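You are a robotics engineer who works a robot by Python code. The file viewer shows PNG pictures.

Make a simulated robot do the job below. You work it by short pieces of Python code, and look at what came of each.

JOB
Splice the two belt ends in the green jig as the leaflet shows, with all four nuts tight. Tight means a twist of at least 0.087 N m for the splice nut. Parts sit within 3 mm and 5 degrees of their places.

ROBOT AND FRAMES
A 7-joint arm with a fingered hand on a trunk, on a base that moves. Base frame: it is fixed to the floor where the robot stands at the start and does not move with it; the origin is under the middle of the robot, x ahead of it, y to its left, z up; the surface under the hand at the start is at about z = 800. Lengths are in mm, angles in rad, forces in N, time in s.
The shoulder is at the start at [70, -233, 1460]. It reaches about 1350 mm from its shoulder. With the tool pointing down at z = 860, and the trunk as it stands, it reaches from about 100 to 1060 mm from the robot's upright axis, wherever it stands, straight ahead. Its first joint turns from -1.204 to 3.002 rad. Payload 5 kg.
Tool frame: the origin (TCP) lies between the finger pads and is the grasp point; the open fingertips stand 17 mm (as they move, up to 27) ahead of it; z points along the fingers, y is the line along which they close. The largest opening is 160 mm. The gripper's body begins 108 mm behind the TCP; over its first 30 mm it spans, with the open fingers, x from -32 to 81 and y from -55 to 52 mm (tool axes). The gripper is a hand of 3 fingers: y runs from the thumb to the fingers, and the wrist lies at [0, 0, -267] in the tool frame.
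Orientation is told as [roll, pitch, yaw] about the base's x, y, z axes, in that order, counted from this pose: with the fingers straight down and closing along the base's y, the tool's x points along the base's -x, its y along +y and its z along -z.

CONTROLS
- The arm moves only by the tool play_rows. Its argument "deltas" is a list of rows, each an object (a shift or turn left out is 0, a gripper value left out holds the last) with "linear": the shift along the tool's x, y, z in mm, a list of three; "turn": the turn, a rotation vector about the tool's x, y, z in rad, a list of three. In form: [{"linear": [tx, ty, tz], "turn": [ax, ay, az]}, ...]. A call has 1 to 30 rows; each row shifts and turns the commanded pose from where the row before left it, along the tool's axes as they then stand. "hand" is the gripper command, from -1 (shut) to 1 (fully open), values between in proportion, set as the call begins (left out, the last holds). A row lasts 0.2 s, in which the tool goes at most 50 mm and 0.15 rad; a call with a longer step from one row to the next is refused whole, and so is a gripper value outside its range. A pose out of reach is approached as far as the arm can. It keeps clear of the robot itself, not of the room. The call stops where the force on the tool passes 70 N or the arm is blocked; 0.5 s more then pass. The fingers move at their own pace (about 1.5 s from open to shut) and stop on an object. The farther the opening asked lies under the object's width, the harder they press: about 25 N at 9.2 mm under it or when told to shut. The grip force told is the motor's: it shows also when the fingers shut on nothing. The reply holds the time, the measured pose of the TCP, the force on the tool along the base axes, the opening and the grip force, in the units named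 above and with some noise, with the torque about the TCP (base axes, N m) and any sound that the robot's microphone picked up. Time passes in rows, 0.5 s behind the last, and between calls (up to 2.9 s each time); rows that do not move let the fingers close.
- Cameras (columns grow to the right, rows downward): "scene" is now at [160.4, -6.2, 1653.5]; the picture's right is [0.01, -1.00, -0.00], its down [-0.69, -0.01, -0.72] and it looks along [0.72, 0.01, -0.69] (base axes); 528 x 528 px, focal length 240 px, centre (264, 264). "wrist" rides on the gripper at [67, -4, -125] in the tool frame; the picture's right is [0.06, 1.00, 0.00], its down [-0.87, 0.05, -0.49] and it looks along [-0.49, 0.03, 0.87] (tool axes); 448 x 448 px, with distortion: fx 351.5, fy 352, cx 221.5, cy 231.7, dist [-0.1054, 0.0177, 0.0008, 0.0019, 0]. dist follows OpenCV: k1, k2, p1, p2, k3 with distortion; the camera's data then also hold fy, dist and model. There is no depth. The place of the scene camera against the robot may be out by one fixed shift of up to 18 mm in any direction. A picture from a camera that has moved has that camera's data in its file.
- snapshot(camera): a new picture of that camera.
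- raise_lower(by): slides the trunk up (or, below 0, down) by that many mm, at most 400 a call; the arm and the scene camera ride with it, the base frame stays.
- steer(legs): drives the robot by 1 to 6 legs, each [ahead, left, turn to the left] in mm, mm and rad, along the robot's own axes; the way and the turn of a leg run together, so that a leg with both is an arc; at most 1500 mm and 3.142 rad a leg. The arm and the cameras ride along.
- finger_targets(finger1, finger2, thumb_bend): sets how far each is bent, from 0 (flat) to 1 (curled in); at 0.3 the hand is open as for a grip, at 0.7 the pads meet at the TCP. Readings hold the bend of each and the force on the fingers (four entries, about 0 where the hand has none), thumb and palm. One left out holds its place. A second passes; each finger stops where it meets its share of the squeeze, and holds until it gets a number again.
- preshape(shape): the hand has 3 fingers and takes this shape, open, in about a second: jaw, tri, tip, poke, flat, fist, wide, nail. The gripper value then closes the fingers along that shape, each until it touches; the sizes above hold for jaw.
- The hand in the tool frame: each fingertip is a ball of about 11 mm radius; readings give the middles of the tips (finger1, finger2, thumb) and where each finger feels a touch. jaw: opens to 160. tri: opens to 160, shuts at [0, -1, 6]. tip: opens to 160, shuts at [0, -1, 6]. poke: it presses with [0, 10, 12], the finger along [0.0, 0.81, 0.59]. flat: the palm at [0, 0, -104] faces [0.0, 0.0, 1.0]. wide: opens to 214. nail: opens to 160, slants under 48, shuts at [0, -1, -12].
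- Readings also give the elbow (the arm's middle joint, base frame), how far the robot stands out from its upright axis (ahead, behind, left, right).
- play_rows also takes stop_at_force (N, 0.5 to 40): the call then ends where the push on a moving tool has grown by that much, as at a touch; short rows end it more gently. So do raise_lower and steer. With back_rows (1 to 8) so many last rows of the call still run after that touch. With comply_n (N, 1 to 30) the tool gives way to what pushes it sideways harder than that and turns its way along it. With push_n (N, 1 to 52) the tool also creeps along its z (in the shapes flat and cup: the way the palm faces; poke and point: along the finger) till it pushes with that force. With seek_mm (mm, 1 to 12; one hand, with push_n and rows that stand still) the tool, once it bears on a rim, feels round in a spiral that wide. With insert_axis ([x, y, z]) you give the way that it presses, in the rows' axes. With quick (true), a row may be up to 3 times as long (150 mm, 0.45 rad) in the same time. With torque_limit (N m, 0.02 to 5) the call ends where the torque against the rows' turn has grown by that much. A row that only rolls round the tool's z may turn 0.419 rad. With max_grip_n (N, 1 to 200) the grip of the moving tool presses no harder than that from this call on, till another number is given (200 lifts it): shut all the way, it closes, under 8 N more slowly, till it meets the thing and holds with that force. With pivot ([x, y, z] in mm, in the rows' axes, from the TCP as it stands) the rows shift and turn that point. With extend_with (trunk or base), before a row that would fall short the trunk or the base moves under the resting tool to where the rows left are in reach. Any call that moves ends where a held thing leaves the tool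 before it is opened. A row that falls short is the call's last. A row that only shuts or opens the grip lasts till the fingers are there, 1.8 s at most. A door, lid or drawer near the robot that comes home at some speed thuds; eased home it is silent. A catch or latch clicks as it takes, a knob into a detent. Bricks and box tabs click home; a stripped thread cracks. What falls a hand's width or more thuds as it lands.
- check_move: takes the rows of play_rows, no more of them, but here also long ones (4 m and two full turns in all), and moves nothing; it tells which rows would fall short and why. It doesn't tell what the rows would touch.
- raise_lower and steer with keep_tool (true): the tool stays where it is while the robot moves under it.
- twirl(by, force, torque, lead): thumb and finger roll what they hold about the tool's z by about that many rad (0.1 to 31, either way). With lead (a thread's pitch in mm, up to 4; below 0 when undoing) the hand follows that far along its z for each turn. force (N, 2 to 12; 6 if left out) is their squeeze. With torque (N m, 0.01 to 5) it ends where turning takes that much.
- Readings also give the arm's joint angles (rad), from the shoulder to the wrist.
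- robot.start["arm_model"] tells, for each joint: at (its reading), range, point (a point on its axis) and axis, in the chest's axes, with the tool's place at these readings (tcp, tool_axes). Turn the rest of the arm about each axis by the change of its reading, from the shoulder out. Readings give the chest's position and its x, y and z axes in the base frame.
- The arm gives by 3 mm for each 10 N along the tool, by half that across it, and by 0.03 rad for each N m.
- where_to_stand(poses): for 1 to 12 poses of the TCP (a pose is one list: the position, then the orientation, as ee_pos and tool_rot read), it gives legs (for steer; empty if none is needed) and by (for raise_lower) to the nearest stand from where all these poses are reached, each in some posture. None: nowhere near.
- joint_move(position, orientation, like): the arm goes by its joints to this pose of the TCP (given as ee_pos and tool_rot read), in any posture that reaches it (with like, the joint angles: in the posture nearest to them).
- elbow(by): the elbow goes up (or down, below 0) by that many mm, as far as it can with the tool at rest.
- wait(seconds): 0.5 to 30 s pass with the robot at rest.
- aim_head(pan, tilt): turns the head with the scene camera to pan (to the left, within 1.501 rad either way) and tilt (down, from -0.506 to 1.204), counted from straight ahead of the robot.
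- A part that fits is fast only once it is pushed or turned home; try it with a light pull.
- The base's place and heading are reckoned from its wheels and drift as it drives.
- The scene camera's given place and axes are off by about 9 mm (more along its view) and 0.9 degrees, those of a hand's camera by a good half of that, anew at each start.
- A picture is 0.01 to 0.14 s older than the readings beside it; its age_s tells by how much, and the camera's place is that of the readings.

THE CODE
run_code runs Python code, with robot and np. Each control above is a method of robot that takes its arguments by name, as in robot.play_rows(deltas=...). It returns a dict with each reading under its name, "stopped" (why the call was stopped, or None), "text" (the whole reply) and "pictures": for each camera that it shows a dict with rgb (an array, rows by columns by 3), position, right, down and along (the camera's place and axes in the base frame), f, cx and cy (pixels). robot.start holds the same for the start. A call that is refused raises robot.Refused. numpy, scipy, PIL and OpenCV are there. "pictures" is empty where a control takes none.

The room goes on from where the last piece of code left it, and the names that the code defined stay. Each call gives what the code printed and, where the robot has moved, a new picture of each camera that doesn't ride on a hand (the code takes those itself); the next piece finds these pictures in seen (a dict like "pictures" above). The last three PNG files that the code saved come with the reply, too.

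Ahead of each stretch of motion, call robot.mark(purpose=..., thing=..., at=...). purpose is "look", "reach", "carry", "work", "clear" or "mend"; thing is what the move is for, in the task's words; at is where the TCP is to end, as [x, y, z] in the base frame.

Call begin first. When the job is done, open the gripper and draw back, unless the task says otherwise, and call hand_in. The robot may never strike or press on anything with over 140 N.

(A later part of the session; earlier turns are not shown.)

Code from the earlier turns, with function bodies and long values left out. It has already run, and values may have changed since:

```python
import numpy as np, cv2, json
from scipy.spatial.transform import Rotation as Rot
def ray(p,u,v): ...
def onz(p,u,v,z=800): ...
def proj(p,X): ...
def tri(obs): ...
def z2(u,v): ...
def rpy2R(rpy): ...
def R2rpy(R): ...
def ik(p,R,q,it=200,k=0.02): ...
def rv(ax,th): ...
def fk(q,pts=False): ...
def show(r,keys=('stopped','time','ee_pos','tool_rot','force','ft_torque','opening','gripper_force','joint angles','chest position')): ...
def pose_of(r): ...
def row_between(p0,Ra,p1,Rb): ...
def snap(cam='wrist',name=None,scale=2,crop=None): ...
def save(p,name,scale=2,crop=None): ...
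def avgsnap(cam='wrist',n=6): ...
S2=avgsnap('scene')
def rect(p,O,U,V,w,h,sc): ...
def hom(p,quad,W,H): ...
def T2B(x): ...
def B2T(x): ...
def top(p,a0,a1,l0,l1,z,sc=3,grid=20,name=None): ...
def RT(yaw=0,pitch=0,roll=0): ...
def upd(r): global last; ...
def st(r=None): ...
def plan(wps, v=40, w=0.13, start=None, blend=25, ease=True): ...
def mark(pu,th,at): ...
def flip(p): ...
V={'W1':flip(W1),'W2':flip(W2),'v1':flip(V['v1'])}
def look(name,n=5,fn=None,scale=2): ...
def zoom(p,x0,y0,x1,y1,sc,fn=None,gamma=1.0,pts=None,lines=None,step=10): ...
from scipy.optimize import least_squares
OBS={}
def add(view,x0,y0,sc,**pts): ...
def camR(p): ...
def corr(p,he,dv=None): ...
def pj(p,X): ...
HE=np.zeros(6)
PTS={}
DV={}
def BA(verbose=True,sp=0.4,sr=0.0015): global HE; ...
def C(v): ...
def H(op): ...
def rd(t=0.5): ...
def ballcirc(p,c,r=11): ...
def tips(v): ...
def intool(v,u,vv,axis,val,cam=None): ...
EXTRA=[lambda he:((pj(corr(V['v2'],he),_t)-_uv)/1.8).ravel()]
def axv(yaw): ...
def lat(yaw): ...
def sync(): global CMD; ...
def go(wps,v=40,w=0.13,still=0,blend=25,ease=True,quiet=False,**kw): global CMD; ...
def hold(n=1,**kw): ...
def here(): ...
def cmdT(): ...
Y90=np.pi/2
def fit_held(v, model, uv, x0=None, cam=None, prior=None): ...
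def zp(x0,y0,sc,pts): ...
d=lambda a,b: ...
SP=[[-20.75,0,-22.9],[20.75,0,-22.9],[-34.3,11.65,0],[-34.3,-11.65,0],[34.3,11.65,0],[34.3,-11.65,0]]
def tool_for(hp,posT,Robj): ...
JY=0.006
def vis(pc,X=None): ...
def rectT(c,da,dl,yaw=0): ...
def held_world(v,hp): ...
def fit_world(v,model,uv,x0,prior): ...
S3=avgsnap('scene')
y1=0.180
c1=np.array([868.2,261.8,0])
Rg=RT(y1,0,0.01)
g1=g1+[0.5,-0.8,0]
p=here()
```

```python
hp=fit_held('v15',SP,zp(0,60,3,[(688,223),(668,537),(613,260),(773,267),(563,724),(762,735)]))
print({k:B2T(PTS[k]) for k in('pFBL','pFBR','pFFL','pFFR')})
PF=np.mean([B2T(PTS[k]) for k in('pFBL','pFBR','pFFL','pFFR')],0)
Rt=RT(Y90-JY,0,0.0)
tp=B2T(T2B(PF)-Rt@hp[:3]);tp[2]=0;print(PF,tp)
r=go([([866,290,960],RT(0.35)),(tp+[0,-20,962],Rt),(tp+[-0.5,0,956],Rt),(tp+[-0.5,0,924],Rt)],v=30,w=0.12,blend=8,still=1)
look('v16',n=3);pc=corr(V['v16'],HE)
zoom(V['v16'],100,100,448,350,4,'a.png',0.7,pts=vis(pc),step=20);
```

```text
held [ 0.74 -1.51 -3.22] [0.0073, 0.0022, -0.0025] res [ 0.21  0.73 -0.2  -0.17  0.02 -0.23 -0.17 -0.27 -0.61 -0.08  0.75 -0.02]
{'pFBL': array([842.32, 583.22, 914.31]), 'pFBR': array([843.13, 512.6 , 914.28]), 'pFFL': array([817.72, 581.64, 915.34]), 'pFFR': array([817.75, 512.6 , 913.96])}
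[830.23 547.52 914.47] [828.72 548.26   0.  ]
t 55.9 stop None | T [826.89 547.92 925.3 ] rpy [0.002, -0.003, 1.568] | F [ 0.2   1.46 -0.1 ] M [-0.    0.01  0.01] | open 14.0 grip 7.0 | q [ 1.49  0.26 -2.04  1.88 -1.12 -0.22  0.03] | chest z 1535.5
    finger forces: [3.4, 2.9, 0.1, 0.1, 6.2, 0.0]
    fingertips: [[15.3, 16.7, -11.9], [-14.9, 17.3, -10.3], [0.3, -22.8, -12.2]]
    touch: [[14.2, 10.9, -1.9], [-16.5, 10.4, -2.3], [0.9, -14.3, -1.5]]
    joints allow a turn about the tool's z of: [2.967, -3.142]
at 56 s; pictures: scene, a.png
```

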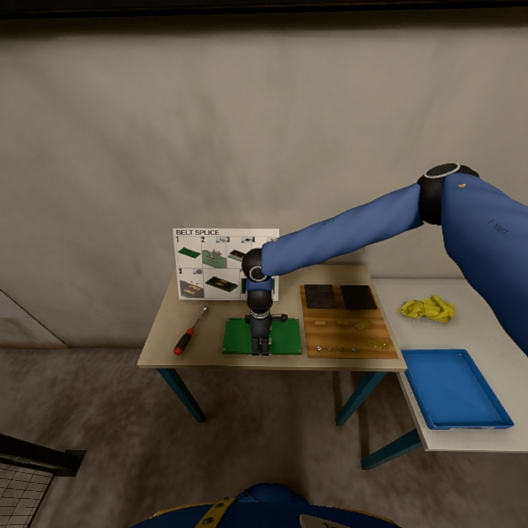

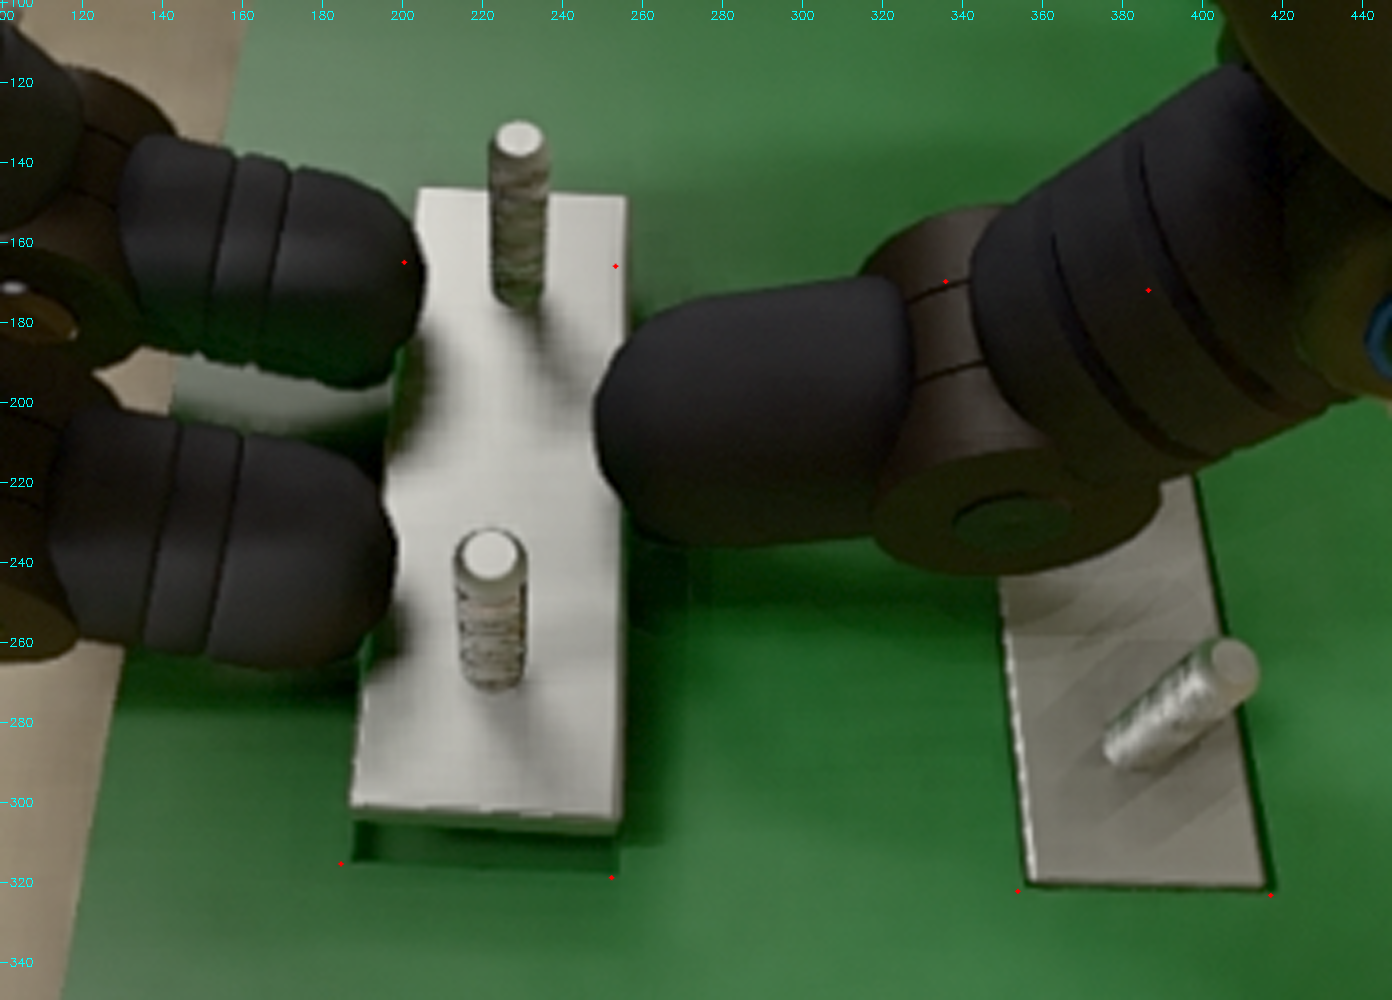

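```python
add('v16',100,100,4,pFFR=(349,862),pFBR=(621,875),pBFR=(1024,887),pBBR=(1279,891),SBR=(1234,670))
BA(verbose=('pF','S'));print()
hp=fit_held('v16',SP,zp(100,100,4,[(519,138),(491,555),(418,187),(628,197),(348,804),(620,818)]))
PF=np.mean([B2T(PTS[k]) for k in('pFBL','pFBR','pFFL','pFFR')],0);hw=held_world('v16',hp);print(PF,hw,cmdT())
dd=np.clip((PF-hw[0])[:2],-3,3);print(dd)
c=cmdT()+[dd[0],dd[1],0];c[2]=916
r=go((c,Rt),v=4,still=1)
look('v17',n=3);pc=corr(V['v17'],HE)
zoom(V['v17'],100,100,448,350,4,'a.png',0.7,pts=vis(pc),step=20);
```

```text
W1 dv [0.29 4.37 1.72] [ 0.9  3.  -1.9] rms 0.27 [('k1FL', [-0.1, -1.0])]
W2 dv [-0.15 -0.36  0.13] [-0.5  0.1  0.5] rms 0.19 []
v1 dv [0.01 0.04 0.22] [0.8 0.3 1. ] rms 0.21 []
v10 dv [ 0.56 -0.31  0.23] [-0.8 -0.4 -1.2] rms 0.17 []
v12 dv [ 0.03  0.07 -0.4 ] [ 0.4  0.3 -0.3] rms 0.32 []
v13 dv [-0.11 -0.83 -0.03] [-1.3 -0.4 -0.5] rms 0.11 []
v16 dv [-0.47 -0.12  0.23] [-0.7  0.8 -0.1] rms 0.36 [('SBR', [0.1, -1.0])]
v2 dv [0.33 0.48 0.19] [ 0.3  0.1 -0.2] rms 0.2 []
v3 dv [ 0.4   0.62 -0.66] [-0.2  0.1 -0.8] rms 0.27 [('k2BR', [1.1, 0.0])]
v4 dv [ 0.43  0.22 -0.13] [ 1.4 -0.2 -0.4] rms 0.22 []
v5 dv [-0.76 -0.04  0.29] [-0.  -0.5  0.4] rms 0.19 []
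v8 dv [-0.11 -0.25  0.02] [-0.1 -0.5  0.8] rms 0.26 []
v9 dv [-0.12  0.32 -0.24] [ 0.4 -0.3  0.8] rms 0.23 []
HE [1.21 1.09 1.59] [-5.38  5.26  2.44] sd [0.39 0.39 0.76] [1.79 1.75 1.68]
SBR [893.57 526.53 937.98]; pFBL [842.52 583.1  914.53]; pFBR [843.35 512.55 914.52]; pFFL [817.94 581.55 915.53]; pFFR [817.86 512.62 913.95]; 
held [-1.04 -4.34 -1.83] [0.0023, 0.0088, -0.0002] res [-0.08  0.53  0.07 -0.4  -0.27 -0.15  0.3  -0.28  0.12  0.04 -0.15  0.25]
[830.42 547.46 914.63] (array([830.69, 548.74, 927.31]), array([0.  , 0.01, 1.57])) [828.22 548.26 924.  ]
[-0.27 -1.28]
t 56.9 stop None | T [828.9  547.39 915.5 ] rpy [0.001, -0.001, 1.566] | F [-0.68 -0.47  0.5 ] M [ 0.05 -0.01  0.  ] | open 14.1 grip 7.5 | q [ 1.48  0.26 -2.05  1.87 -1.11 -0.23  0.02] | chest z 1535.5
    finger forces: [3.5, 3.1, 0.1, 0.0, 6.7, 0.1]
    fingertips: [[15.3, 16.7, -11.9], [-14.9, 17.3, -10.3], [0.3, -22.8, -12.2]]
    touch: [[14.0, 9.8, -2.8], [-15.7, 10.3, -2.0], [0.2, -13.7, -1.7]]
    joints allow a turn about the tool's z of: [2.967, -3.142]
at 57 s; pictures: scene, a.png
```

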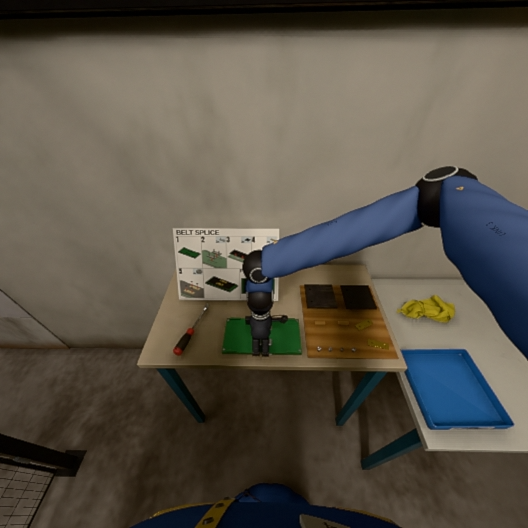

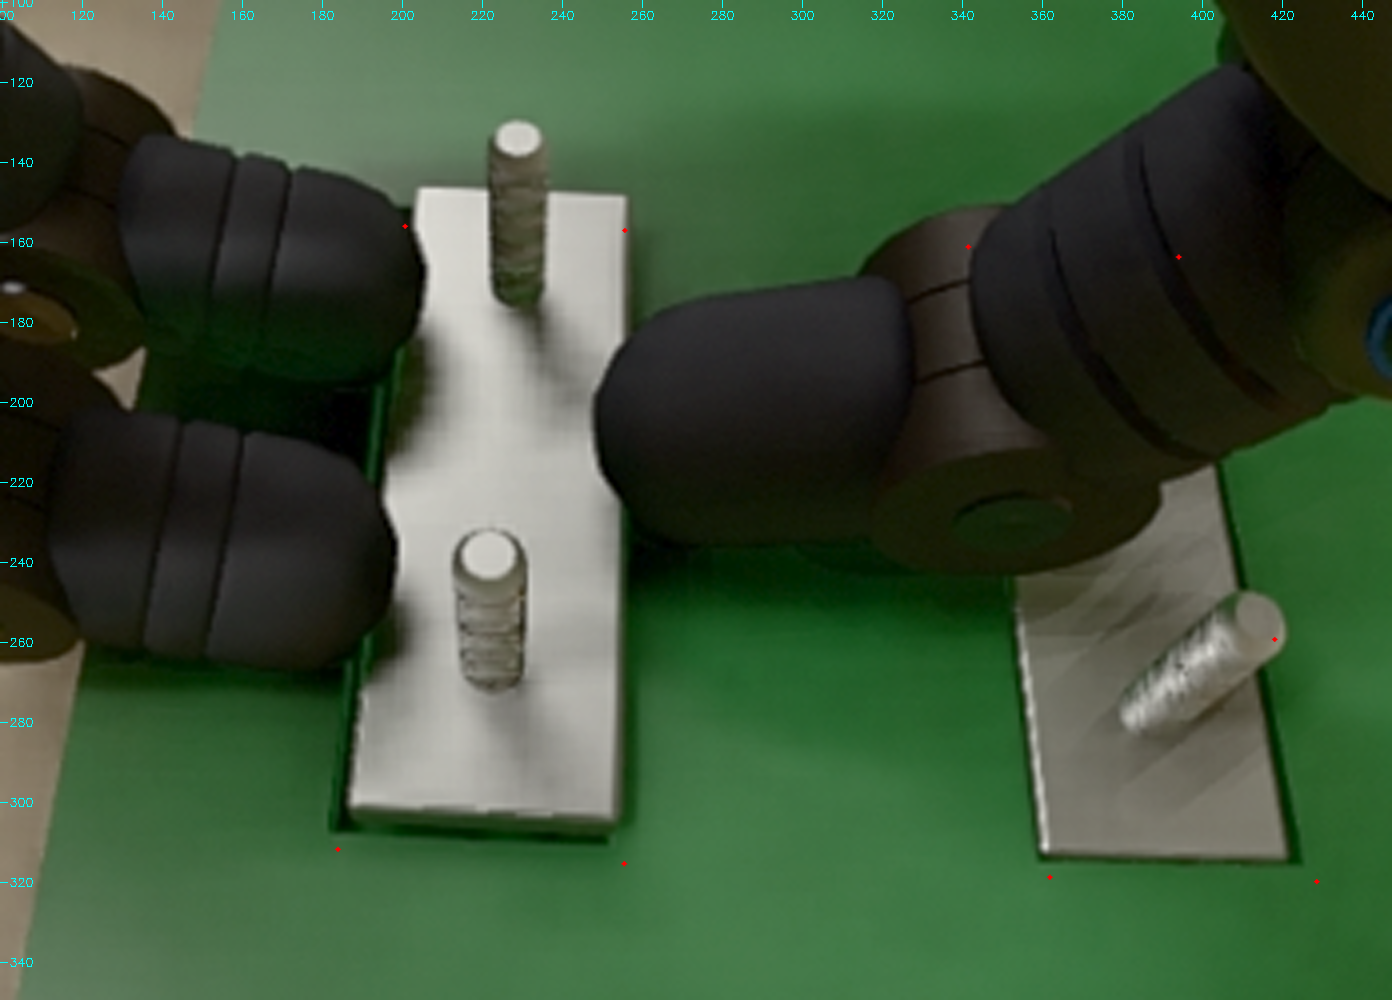

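```python
for v in V:
    if 'reading' in V[v]:
        P0,R=pose_of(V[v]['reading']);print(v,R.T@(V[v]['position']-P0),np.round(Rot.from_matrix(R.T@camR(V[v])).as_rotvec(),3).tolist())
c=cmdT()+[-1.2,0,0]
r=go([(c+[0,0,-0.1],Rt),(c+[0,0,-6],Rt)],v=1.0,blend=0.3,ease=False,stop_at_force=3)
look('v18',n=3);zoom(V['v18'],100,100,448,350,4,'a.png',0.7,step=20);
```

```text
W2 [  67.23   -2.9  -123.65] [0.395, -0.418, -1.593]
v1 [  66.58   -1.94 -122.9 ] [0.395, -0.418, -1.593]
v1n [  66.7    -1.87 -122.8 ] [0.395, -0.418, -1.593]
v2 [  66.85   -3.98 -125.26] [0.39, -0.42, -1.596]
v3 [  67.42   -2.58 -123.88] [0.394, -0.42, -1.595]
v4 [  66.62   -2.57 -124.27] [0.394, -0.42, -1.595]
v5 [  67.03   -2.34 -123.66] [0.392, -0.421, -1.594]
v6 [  64.92   -3.91 -124.58] [0.391, -0.42, -1.594]
v7 [  67.16   -4.13 -125.29] [0.395, -0.42, -1.595]
v8 [  66.23   -4.12 -124.15] [0.393, -0.418, -1.594]
v9 [  67.22   -3.3  -123.81] [0.396, -0.418, -1.594]
v10 [  64.95   -3.36 -123.49] [0.395, -0.419, -1.592]
v11 [  66.62   -3.7  -124.09] [0.396, -0.419, -1.591]
v12 [  66.62   -3.7  -124.09] [0.396, -0.419, -1.591]
v13 [  65.62   -2.56 -124.04] [0.392, -0.419, -1.593]
v14 [  64.99   -4.63 -124.25] [0.394, -0.418, -1.594]
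v15 [  66.95   -3.44 -124.49] [0.393, -0.419, -1.595]
v16 [  64.84   -6.32 -123.31] [0.39, -0.417, -1.592]
v17 [  64.41   -4.39 -125.67] [0.392, -0.422, -1.593]
t 58.5 stop stopped in row 5: the force on the tool changed by as much as was asked; the commanded pose now lies on the row's line, as far along as the tool got | T [827.7  547.47 914.3 ] rpy [0.001, -0.001, 1.568] | F [-0.75 -0.28  1.  ] M [0.02 0.02 0.01] | open 14.1 grip 7.3 | q [ 1.48  0.26 -2.05  1.87 -1.11 -0.23  0.02] | chest z 1535.4
    finger forces: [3.7, 3.7, 0.0, 0.0, 7.3, 0.1]
    fingertips: [[15.3, 16.7, -11.9], [-14.9, 17.3, -10.3], [0.3, -22.8, -12.2]]
    touch: [[13.6, 11.0, -2.3], [-16.6, 11.6, -1.1], [1.2, -14.6, -1.1]]
    joints allow a turn about the tool's z of: [2.967, -3.142]
    stopped in row 5: the force on the tool changed by as much as was asked; the commanded pose now lies on the row's line, as far along as the tool got
at 59 s; pictures: scene, a.png
```

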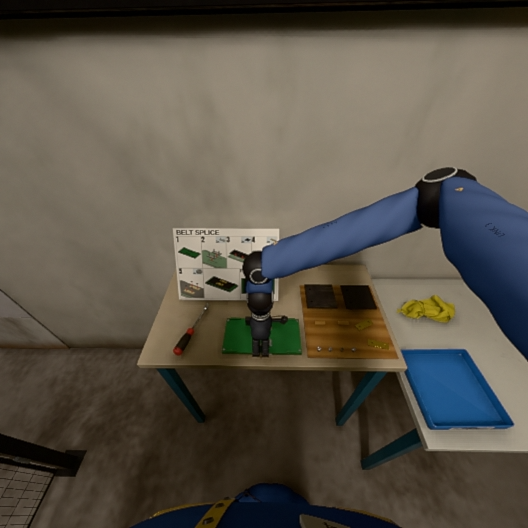

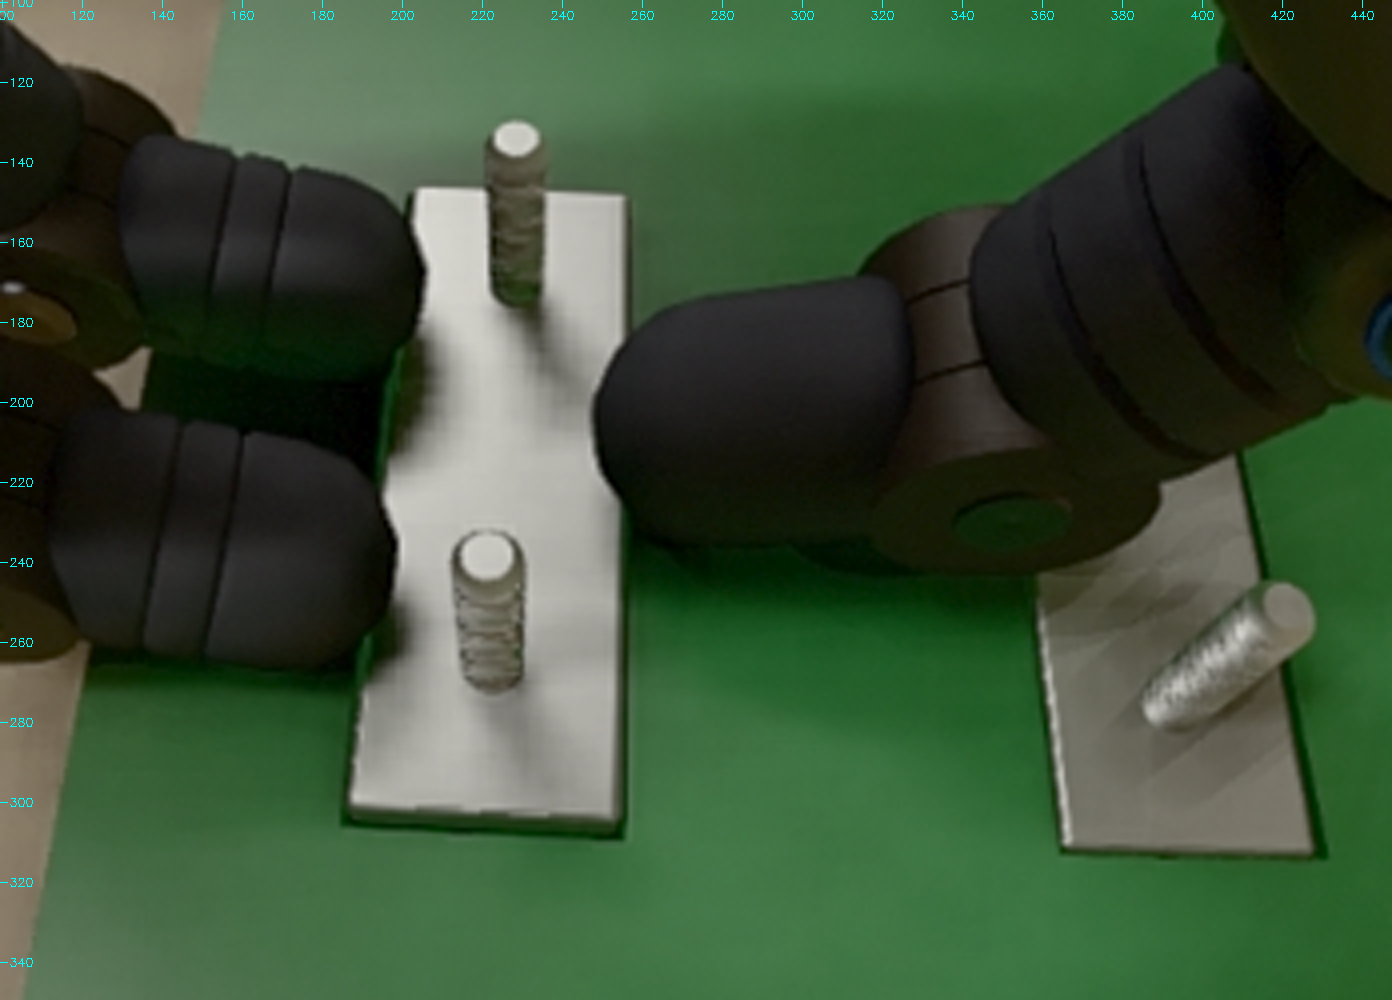

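```python
CMD=(T2B([c[0],c[1],914.4]),Rt)
def go(wps,v=40,w=0.13,still=0,blend=25,ease=True,quiet=False,**kw):
    global CMD
    if isinstance(wps,tuple): wps=[wps]
    rows=plan(wps,v,w,start=CMD,blend=blend,ease=ease)+[{'linear':[0,0,0]}]*still
    path=[CMD]
    for rw in rows:
        p,R=path[-1];path.append((p+R@np.array(rw['linear'],float),R@Rot.from_rotvec(rw.get('turn',[0,0,0])).as_matrix()))
    while rows:
        r=upd(robot.play_rows(deltas=rows[:30],**kw));rows=rows[30:]
        if r['stopped']:break
    m=np.array(r['ee_pos'])
    if 'comply_n' in kw or 'seek_mm' in kw: sync()
    elif 'push_n' in kw:
        p,R=path[-1];CMD=(p+R[:,2]*((m-p)@R[:,2]),R)
    elif r['stopped']:
        best=None
        for (a,Ra),(b,Rb) in zip(path[:-1],path[1:]):
            t=np.clip((m-a)@(b-a)/max((b-a)@(b-a),1e-9),0,1);x=a+t*(b-a)
            if best is None or np.linalg.norm(x-m)<best[0]: best=(np.linalg.norm(x-m),x,Rb)
        CMD=(best[1],best[2])
    else: CMD=path[-1]
    if not quiet: st(r)
    return r
def hold(n=1,**kw):
    global CMD
    r=upd(robot.play_rows(deltas=[{'linear':[0,0,0]}]*n,**kw))
    if 'comply_n' in kw or 'seek_mm' in kw: sync()
    elif 'push_n' in kw:
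        p,R=CMD;CMD=(p+R[:,2]*((np.array(r['ee_pos'])-p)@R[:,2]),R)
    st(r);return r
mark('clear','stud plate',[828,547,960])
r=hold(1,hand=H(30))
look('v19',n=3);zoom(V['v19'],100,100,448,350,4,'a.png',0.7,step=20);
```

```text
t 59.9 stop None | T [827.85 547.64 914.3 ] rpy [0.004, -0.002, 1.567] | F [0.  0.  0.1] M [0.03 0.04 0.  ] | open 30.7 grip 0.1 | q [ 1.48  0.26 -2.05  1.87 -1.11 -0.23  0.02] | chest z 1535.5
    mean force: [-0.16, -0.01, 0.81]
    finger forces: [0.4, 0.2, 0.0, 0.0, 0.0, 0.0]
    fingertips: [[15.2, 26.6, -11.0], [-14.8, 25.7, -11.5], [-0.7, -28.2, -13.1]]
    touch: [[15.7, 19.0, -1.4], -, -]
    joints allow a turn about the tool's z of: [2.967, -3.142]
at 60 s; pictures: scene, a.png
```

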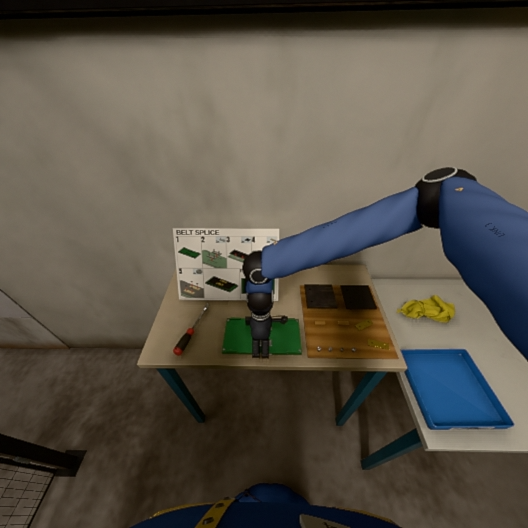

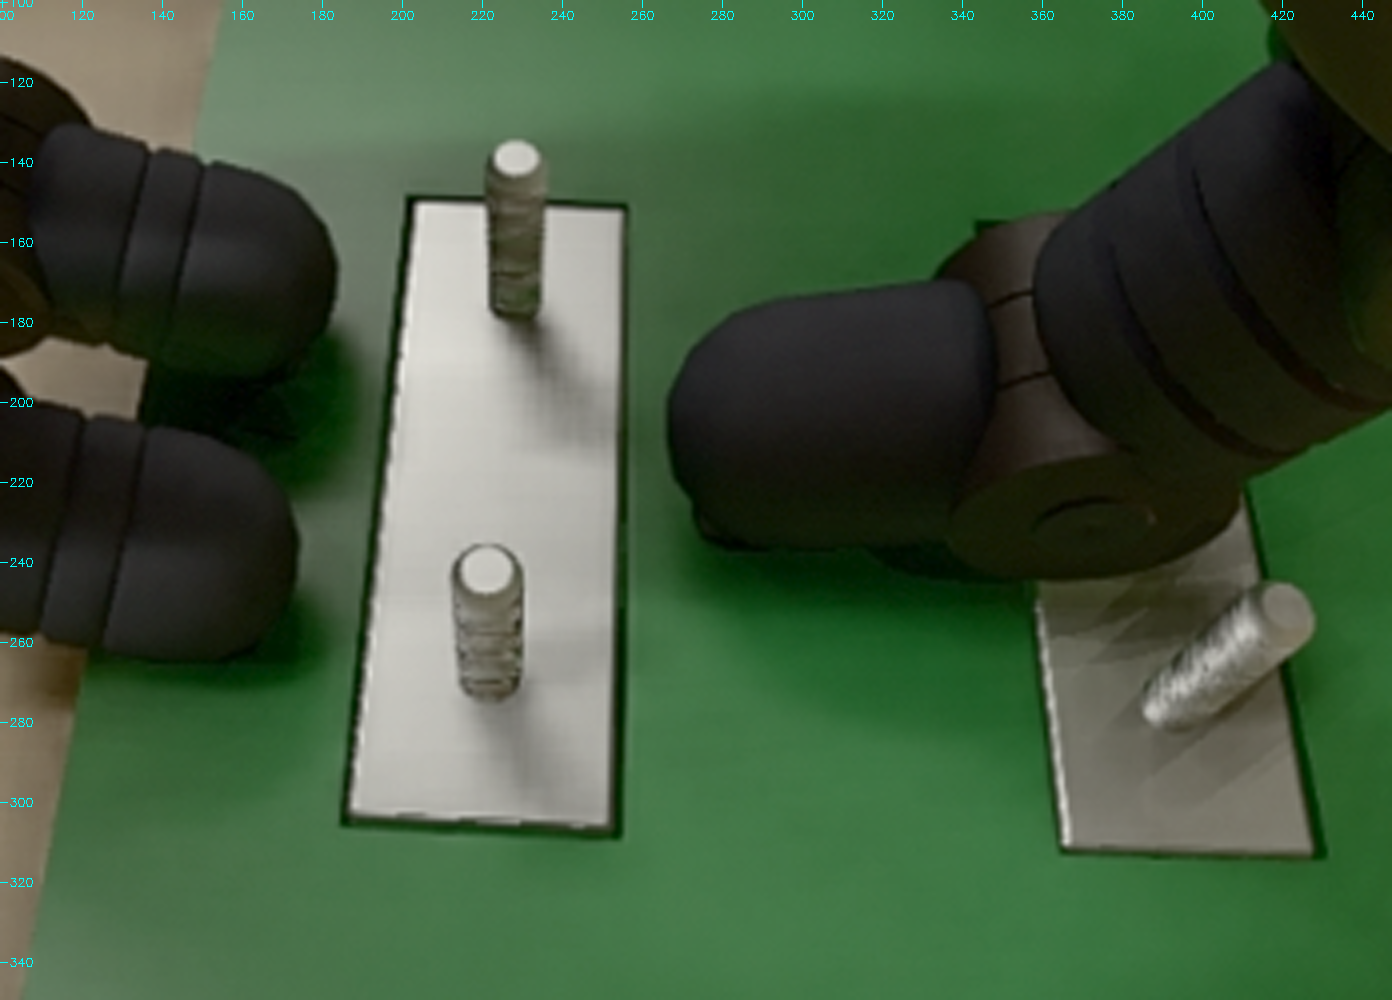

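```python
add('v19',100,100,4,pFFR=(340,826),pFBR=(622,839),pFFL=(406,195),pFBL=(630,205),pBFR=(1059,853),pBBR=(1329,859),SBR=(1288,613),SFL=(516,158),SFR=(486,570))
c=cmdT()
r=go([(c+[0,0,45],Rt),([850,490,985],Rt)],v=30,blend=12,quiet=True)
look('v20');pc=corr(V['v20'],HE)
zoom(V['v20'],0,0,448,448,3,'a.png',0.7,pts=vis(pc),step=20)
mark('reach','belt end',[1035.5,322,934])
r=go([([960,380,1000],Rt),([1035.5,322,985],Rt)],v=35,hand=H(142),still=2)
look('v21');pc=corr(V['v21'],HE)
zoom(V['v21'],0,0,448,448,3,'b.png',0.55,pts=vis(pc),step=20);
```

```text
t 63.9 stop None | T [1036.09  322.56  983.1 ] rpy [0.003, -0.001, 1.568] | F [-0.16  0.15  0.6 ] M [-0.   -0.02  0.02] | open 141.6 grip 0.0 | q [ 1.6   0.54 -2.06  1.59 -1.1   0.02 -0.52] | chest z 1542.7
    mean force: [0.58, -0.63, -0.32]
    finger forces: [0.0, 0.0, 0.0, 0.1, 0.0, 0.0]
    fingertips: [[15.4, 81.7, 6.8], [-14.3, 80.6, 7.3], [-0.3, -83.7, 5.4]]
    joints allow a turn about the tool's z of: [3.665, -2.618]
at 64 s; pictures: scene, a.png, b.png
```

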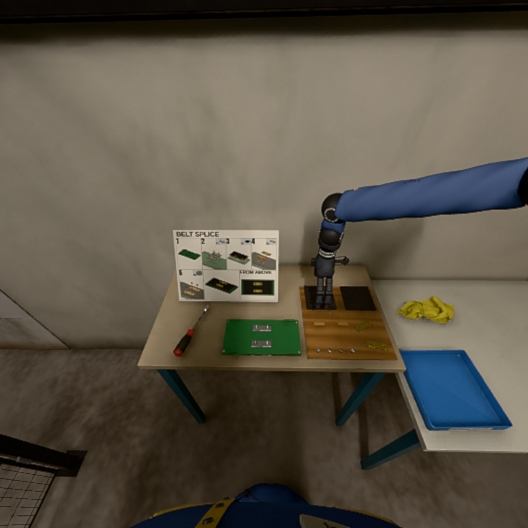

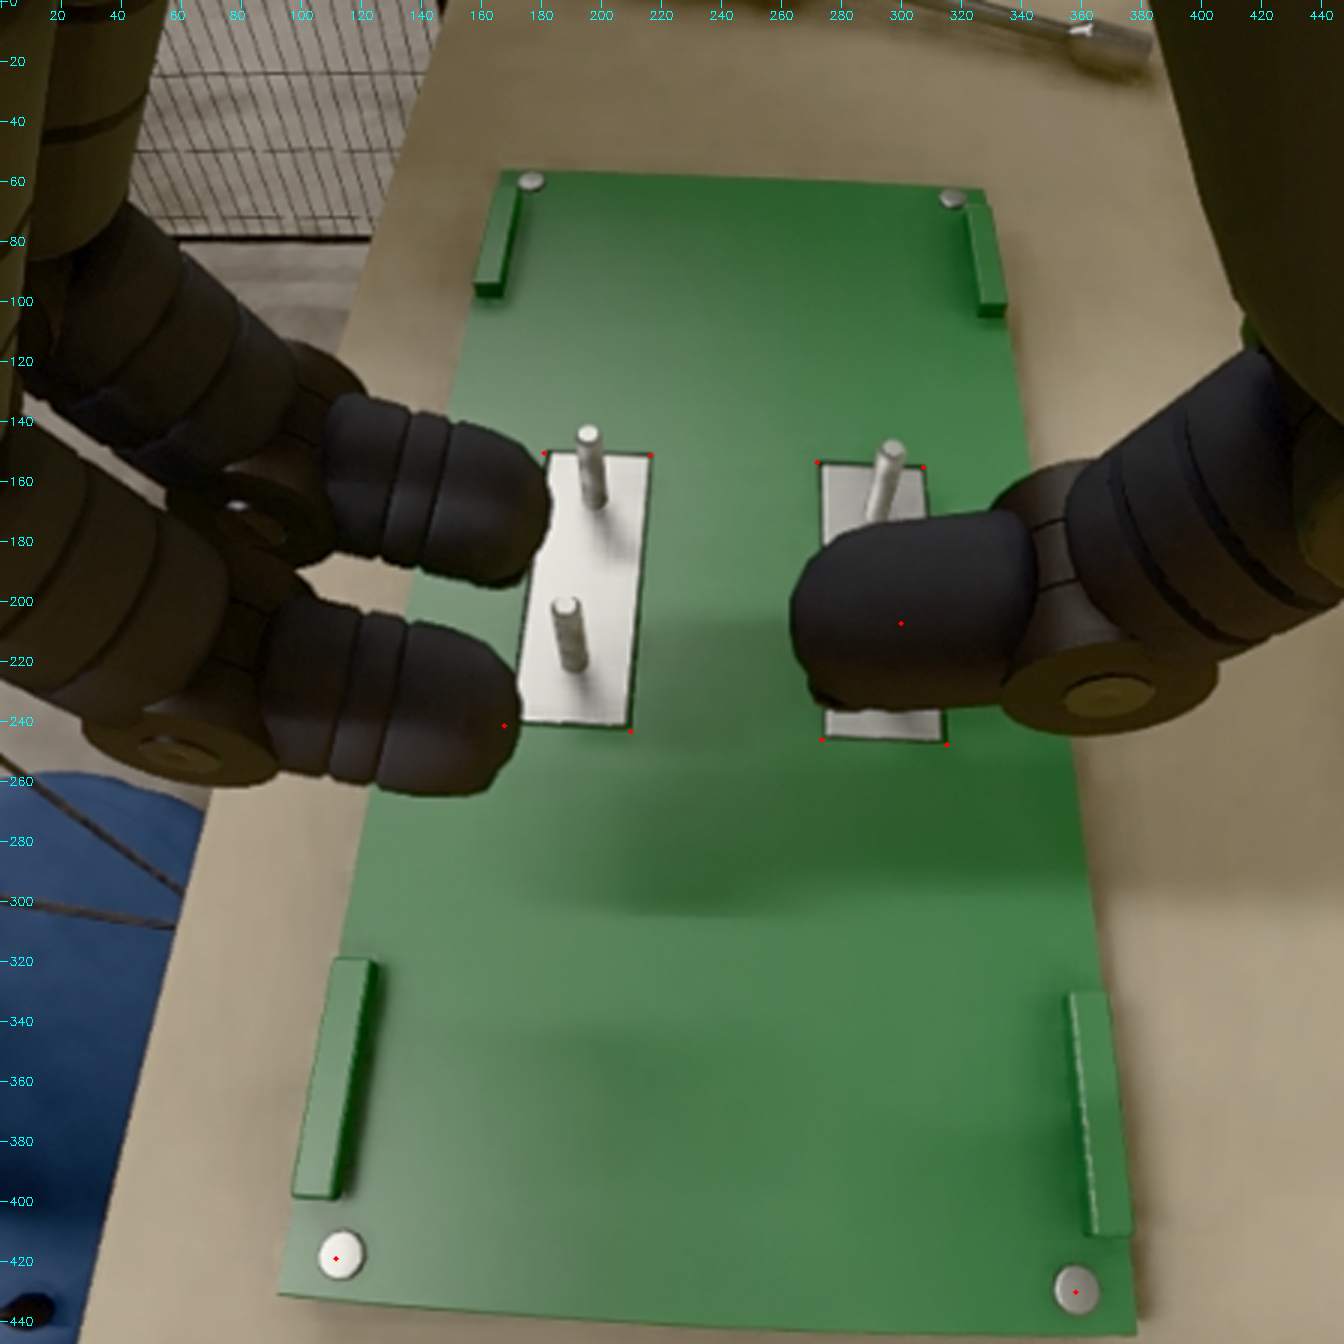

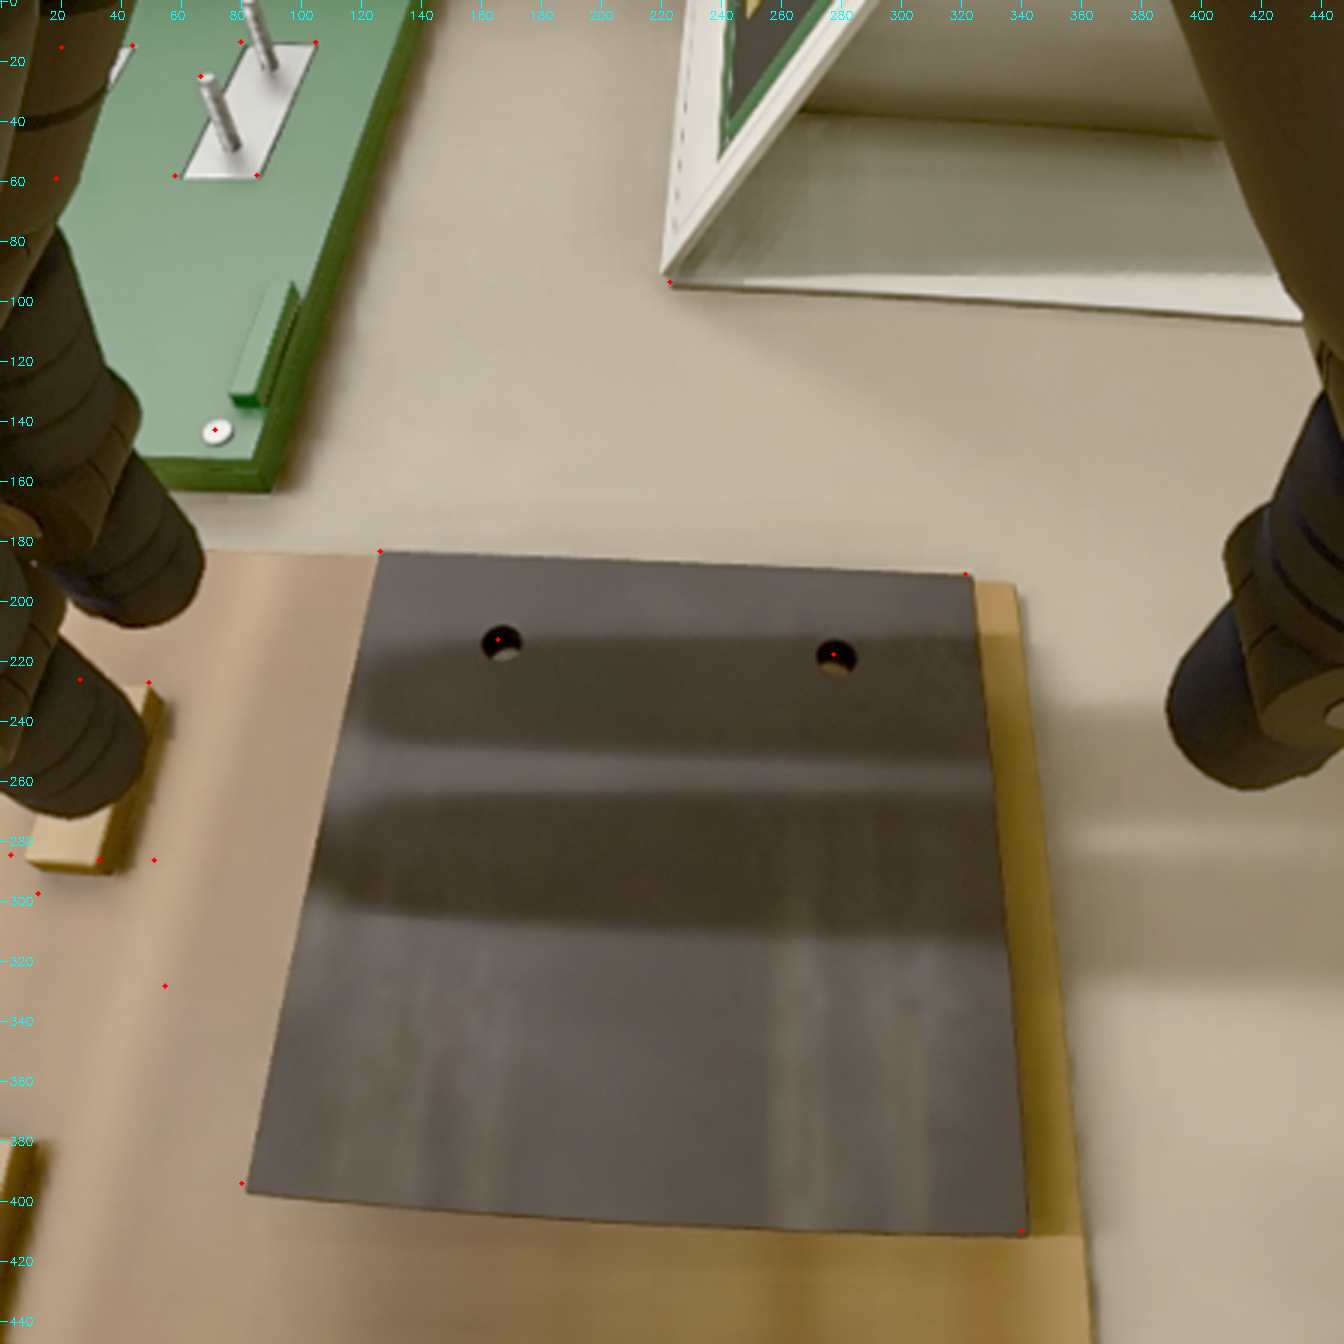

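```python
add('v20',0,0,3,SFL=(588,433),SFR=(566,605),SBL=(892,447),pFFL=(546,450),pFBL=(653,454),pFBR=(631,728),pBFL=(819,461),pBBL=(927,465),pBFR=(822,738),pBBR=(947,743),sF=(342,1254),sB=(1077,1289),sFL=(531,181),sBL=(952,198),jBR=(1138,1335),jFR=(277,1294),jFL=(501,169),jBL=(985,188),eB1=(1086,1233),eB2=(1066,991),eF1=(337,1196),eF2=(376,960),eF3=(502,282),eB3=(978,303))
add('v21',0,0,3,b1h2=(502,643),b1h1=(836,658),b1FL=(380,551),b1BL=(974,575),b1FR=(246,1192),b1BR=(1029,1236),sB=(217,432),SBR=(207,78),pBFR=(180,179),pBBR=(261,178),jBR=(252,458),eB1=(229,394),eB2=(278,280))
add('v8',0,0,3,eB1=(916,752),jBR=(958,839),jFR=(211,807),eF3=(447,76),eB3=(861,86))
for k in [('v1','p1FL'),('v2','p1FL')]: pass
BA(verbose=('S','e','j','b1','sF','sB'),sp=0.8,sr=0.002);print()
for k in('sFL','sBL','jFL','jBL','eF1','eF2'): print(k,B2T(onz(C('v20'),*OBS[('v20',k)],919.5 if k[0]=='e' else 914.7)))
zoom(V['v13'],160,90,400,160,6,'a.png',0.45);zoom(V['v7'],160,50,448,130,5,'b.png',0.45);
```

```text
W1 dv [0.42 4.47 1.73] [ 1.2  2.9 -2.1] rms 0.3 [('k1FL', [-0.2, -1.1])]
W2 dv [-0.06 -0.43  0.12] [-0.4 -0.3  0.6] rms 0.19 []
v1 dv [0.09 0.01 0.07] [0.6 0.1 0.8] rms 0.23 []
v10 dv [ 0.54 -0.34  0.44] [-1.2  0.3 -1.6] rms 0.16 []
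v12 dv [-0.1   0.04 -0.25] [ 0.4  0.1 -0. ] rms 0.43 [('SBR', [-0.0, 1.4])]
v13 dv [-0.15 -1.02 -0.02] [-1.1 -0.7 -0.3] rms 0.12 []
v16 dv [-0.6  -0.1   0.19] [-0.9  0.8 -0.3] rms 0.34 []
v19 dv [ 1.09 -0.37  0.59] [-0.7 -3.2 -0.2] rms 0.31 []
v2 dv [0.39 0.49 0.23] [ 0.2  0.2 -0.1] rms 0.19 []
v20 dv [-0.13 -0.87  1.05] [-1.6  1.   1.1] rms 1.88 [('SBL', [5.2, 1.4]), ('SFL', [-1.7, 0.3]), ('SFR', [-2.8, -4.1]), ('eB3', [0.4, 7.5]), ('jBR', [-0.3, 2.3]), ('jFR', [2.1, -0.2]), ('pBBL', [-0.9, -0.0])]
v21 dv [-0.7   0.86 -0.05] [0.2 3.3 2.2] rms 1.01 [('b1FR', [0.1, -1.0]), ('eB2', [-0.8, 2.1]), ('jBR', [-3.7, -2.2])]
v3 dv [ 0.43  0.6  -0.69] [-0.  -0.1 -0.8] rms 0.29 [('k2BR', [1.2, 0.1])]
v4 dv [ 0.49  0.2  -0.18] [ 1.6 -0.3 -0.5] rms 0.22 []
v5 dv [-0.77 -0.03  0.27] [-0.2 -0.9  0.3] rms 0.19 []
v8 dv [-0.47 -0.36  0.12] [ 0.5 -0.3 -0.1] rms 3.33 [('eB3', [-4.6, -1.8]), ('eF3', [-0.9, -0.6]), ('jFR', [-0.3, -19.2])]
v9 dv [-0.23  0.36 -0.29] [ 0.3 -0.1  1.2] rms 0.27 []
HE [1.21 1.12 1.25] [-5.31  5.13  2.47] sd [0.44 0.4  0.87] [1.6  2.   1.97]
SBL [894.3  557.79 949.49]; SBR [893.46 526.24 938.12]; SFL [831.01 559.61 947.88]; SFR [830.91 520.21 951.96]; b1BL [1094.52  373.86  930.95]; b1BR [1095.05  255.76  930.81]; b1FL [975.01 372.65 931.34]; b1FR [975.68 255.46 931.45]; b1h1 [1066.43  353.47  931.64]; b1h2 [1002.69  353.17  931.59]; eB1 [923.83 424.   919.96]; eB2 [924.65 463.65 918.21]; eB3 [914.95 603.29 940.26]; eF3 [802.03 628.62 923.49]; jBR [931.04 407.87 918.61]; jFR [801.97 409.85 938.42]; sB [922.14 415.49 916.57]; sF [803.17 414.78 916.43]; 
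sFL [801.   681.32 914.7 ]
sBL [921.26 682.01 914.7 ]
jFL [791.56 686.48 914.7 ]
jBL [931.38 687.53 914.7 ]
eF1 [801.83 423.37 919.5 ]
eF2 [801.53 462.2  919.5 ]
at 64 s; pictures: a.png, b.png
```

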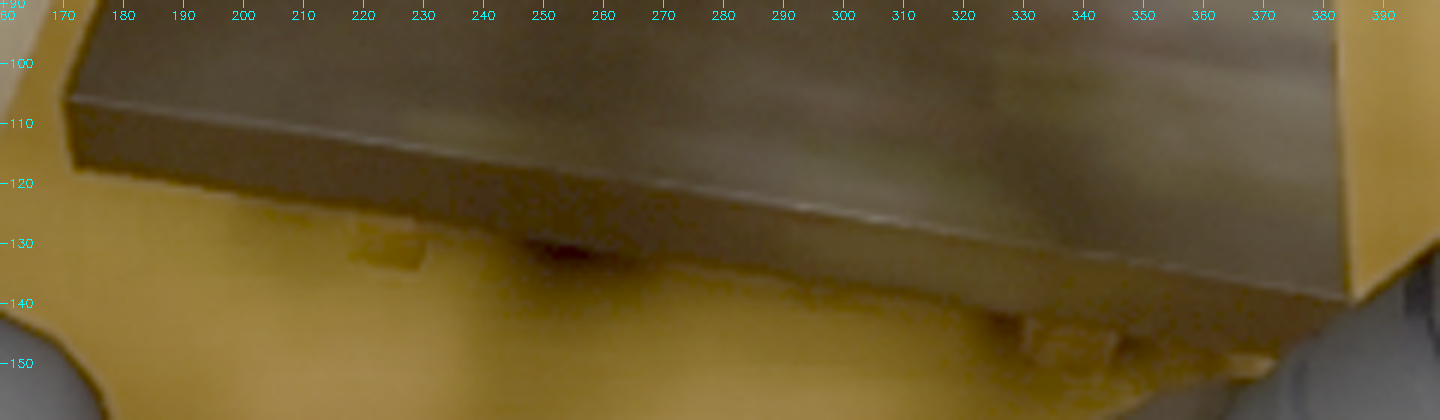

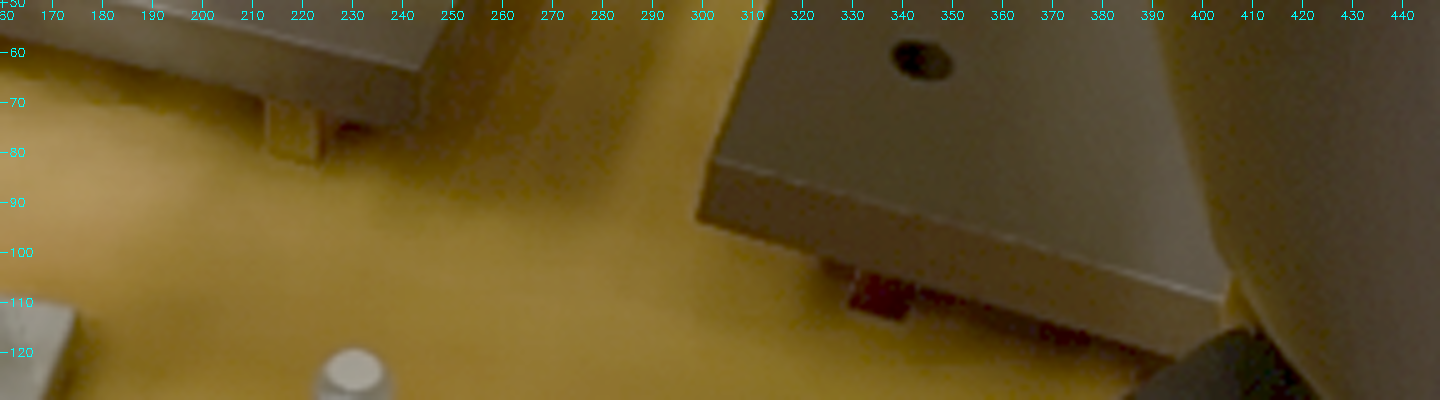

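```python
for k in list(OBS):
    if k[1] in('jFR','eB3','eF3','k1FL','jBR'): OBS.pop(k)
for k in('jFR','eB3','eF3','k1FL','jBR'): PTS.pop(k,None)
for k in('SBL','SFL','SFR'): PTS[k]=onz(C('v20'),*OBS[('v20',k)],938)
from scipy.sparse import lil_matrix
def BA(verbose=True,sp=0.8,sr=0.002,rep=False):
    global HE
    views=sorted({v for v,n in OBS});names=sorted({n for v,n in OBS if sum((w,n) in OBS for w in views)>1})
    for n in names:
        if n not in PTS: PTS[n]=tri([(corr(V[w],HE,DV.get(w)),*OBS[(w,n)]) for w in views if (w,n) in OBS])[0]
    x=np.r_[HE,np.concatenate([DV.get(v,np.zeros(6)) for v in views]),np.concatenate([PTS[n] for n in names])]
    idx={v:[i for i,n in enumerate(names) if (v,n) in OBS] for v in views};uv={v:np.array([OBS[(v,names[i])] for i in idx[v]]) for v in views}
    nv=len(views);o=6+6*nv
    def res(v,he,dv,X): return ((pj(corr(V[v],he,dv),X)-uv[v])/0.3).ravel()
    for it in range(12):
        Hh=np.zeros((len(x),len(x)));g=np.zeros(len(x));he=x[:6];X=x[o:].reshape(-1,3)
        pr=np.r_[[3]*3,[.006]*3,np.concatenate([[50,50,5,.01,.01,.1] if v=='W1' else [sp]*3+[sr]*3 for v in views])]
        Hh[np.arange(o),np.arange(o)]+=1/pr**2;g[:o]+=x[:o]/pr**2
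        eps=np.array([1e-2]*3+[1e-5]*3)
        for gg in EXTRA:
            e=gg(he);J=np.stack([(gg(he+eps[j]*np.eye(6)[j])-e)/eps[j] for j in range(6)],1);Hh[:6,:6]+=J.T@J;g[:6]+=J.T@e
        for k,v in enumerate(views):
            if not idx[v]:continue
            dv=x[6+6*k:12+6*k];Xi=X[idx[v]];e=res(v,he,dv,Xi);J=np.zeros((len(e),len(x)))
            for j in range(6):
                J[:,j]=(res(v,he+eps[j]*np.eye(6)[j],dv,Xi)-e)/eps[j];J[:,6+6*k+j]=(res(v,he,dv+eps[j]*np.eye(6)[j],Xi)-e)/eps[j]
            for j in range(3):
                dj=(res(v,he,dv,Xi+0.01*np.eye(3)[j])-e)/0.01;J[np.arange(len(e)),o+3*np.repeat(idx[v],2)+j]=dj
            wgt=1/(1+(e/3)**2);Hh+=J.T@(J*wgt[:,None]);g+=J.T@(e*wgt)
        x=x-np.linalg.solve(Hh+1e-6*np.eye(len(x)),g)
    HE=x[:6].copy();sd=np.sqrt(np.diag(np.linalg.inv(Hh+1e-6*np.eye(len(x)))))
    for i,n in enumerate(names): PTS[n]=x[o+3*i:o+3*i+3].copy()
    for k,v in enumerate(views):
        DV[v]=x[6+6*k:12+6*k].copy()
        if not idx[v]:continue
        e=res(v,HE,DV[v],x[o:].reshape(-1,3)[idx[v]]).reshape(-1,2)*0.3
        bad=[(names[i],np.round(ee,1).tolist()) for i,ee in zip(idx[v],e) if np.abs(ee).max()>0.9]
        if rep is True or bad or (rep and v in rep): print(v,'dv',B2T(DV[v][:3]),np.round(B2T(DV[v][3:])*1000,1),bad)
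    print('HE',HE[:3],HE[3:]*1000)
    print('; '.join('%s %s'%(n,B2T(PTS[n])) for n in names if verbose is True or (verbose and any(n.startswith(k) for k in verbose))))
BA(verbose=('S','e','b1','b2','sF','sB','pF','pB'))
pc=C('v13')
for t in (7,8,9,10): print(t,pj(pc,PTS['b1FL']-[0,0,t]))
```

```text
v12 dv [ 0.24  0.25 -0.47] [ 0.5  0.7 -0.7] [('SBR', [0.0, 1.8])]
v19 dv [ 0.99 -0.16  0.47] [-0.7 -0.9 -0.3] [('pFBR', [1.1, 0.1])]
v21 dv [-0.63  0.63 -0.82] [0.9 0.6 0.3] [('eB2', [-0.3, 2.6])]
v3 dv [ 0.42  0.61 -0.66] [-0.4 -0.2 -0.7] [('k2BR', [1.2, 0.0])]
HE [1.69 0.99 2.22] [-5.89  3.83  1.68]
SBL [894.29 571.01 934.98]; SBR [894.03 527.47 935.99]; SFL [830.46 569.82 936.16]; SFR [830.17 529.02 933.86]; b1BL [1095.39  374.24  929.68]; b1BR [1095.74  256.11  929.82]; b1FL [975.92 373.02 929.98]; b1FR [976.71 255.62 930.16]; b1h1 [1067.27  353.8   930.46]; b1h2 [1003.62  353.52  930.29]; b2BL [1093.81  219.71  929.54]; b2BR [1094.58  101.81  929.15]; b2FL [975.47 220.08 928.47]; b2h1 [1066.39  199.55  929.96]; b2h2 [1002.    199.32  930.43]; eB1 [924.58 425.01 917.49]; eB2 [925.42 465.01 915.12]; pBBL [906.73 584.94 912.87]; pBBR [906.9  513.75 913.09]; pBFL [881.43 583.84 913.84]; pBFR [881.64 513.61 913.02]; pFBL [842.63 583.75 913.42]; pFBR [843.23 513.42 912.86]; pFFL [817.66 583.33 913.8 ]; pFFR [817.87 513.29 912.72]; sB [923.   416.42 914.24]; sF [803.42 415.65 914.58]
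7 [[172.17 115.07]]
8 [[172.38 116.32]]
9 [[172.59 117.57]]
10 [[172.79 118.8 ]]
at 64 s; pictures: none, as the robot has not moved
```

```python
Rb=RT(Y90)
r=go(([1035.0,322,934.3],Rb),v=15,still=1)
r=hold(1,hand=H(106),max_grip_n=18)
look('v22');zoom(V['v22'],0,0,448,448,3,'a.png',0.55,step=20);
```

```text
t 66.1 stop None | T [1036.93  322.03  934.7 ] rpy [0.002, -0.001, 1.568] | F [ 0.3  -0.53  0.2 ] M [-0.07  0.01 -0.02] | open 141.6 grip 0.0 | q [ 1.54  0.52 -2.07  1.54 -1.06 -0.02 -0.55] | chest z 1542.7
    finger forces: [0.0, 0.0, 0.0, 0.0, 0.0, 0.0]
    fingertips: [[15.4, 81.7, 6.8], [-14.3, 80.6, 7.3], [-0.3, -83.7, 5.4]]
    joints allow a turn about the tool's z of: [3.665, -2.618]
t 67.5 stop None | T [1035.7   321.88  934.  ] rpy [0.004, -0.002, 1.574] | F [-0.09 -0.89  0.5 ] M [-0.01  0.05  0.  ] | open 112.6 grip 18.5 | q [ 1.54  0.52 -2.07  1.54 -1.06 -0.01 -0.55] | chest z 1542.7
    mean force: [-0.34, -0.03, 0.13]
    finger forces: [8.5, 9.0, 0.1, 0.1, 17.2, 0.0]
    fingertips: [[15.0, 64.6, 6.8], [-15.3, 65.8, 7.4], [0.2, -72.2, 4.5]]
    touch: [[14.9, 57.1, 7.6], [-14.5, 56.5, 5.6], [-0.1, -63.1, 3.0]]
    joints allow a turn about the tool's z of: [3.665, -2.618]
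at 68 s; pictures: scene, a.png
```

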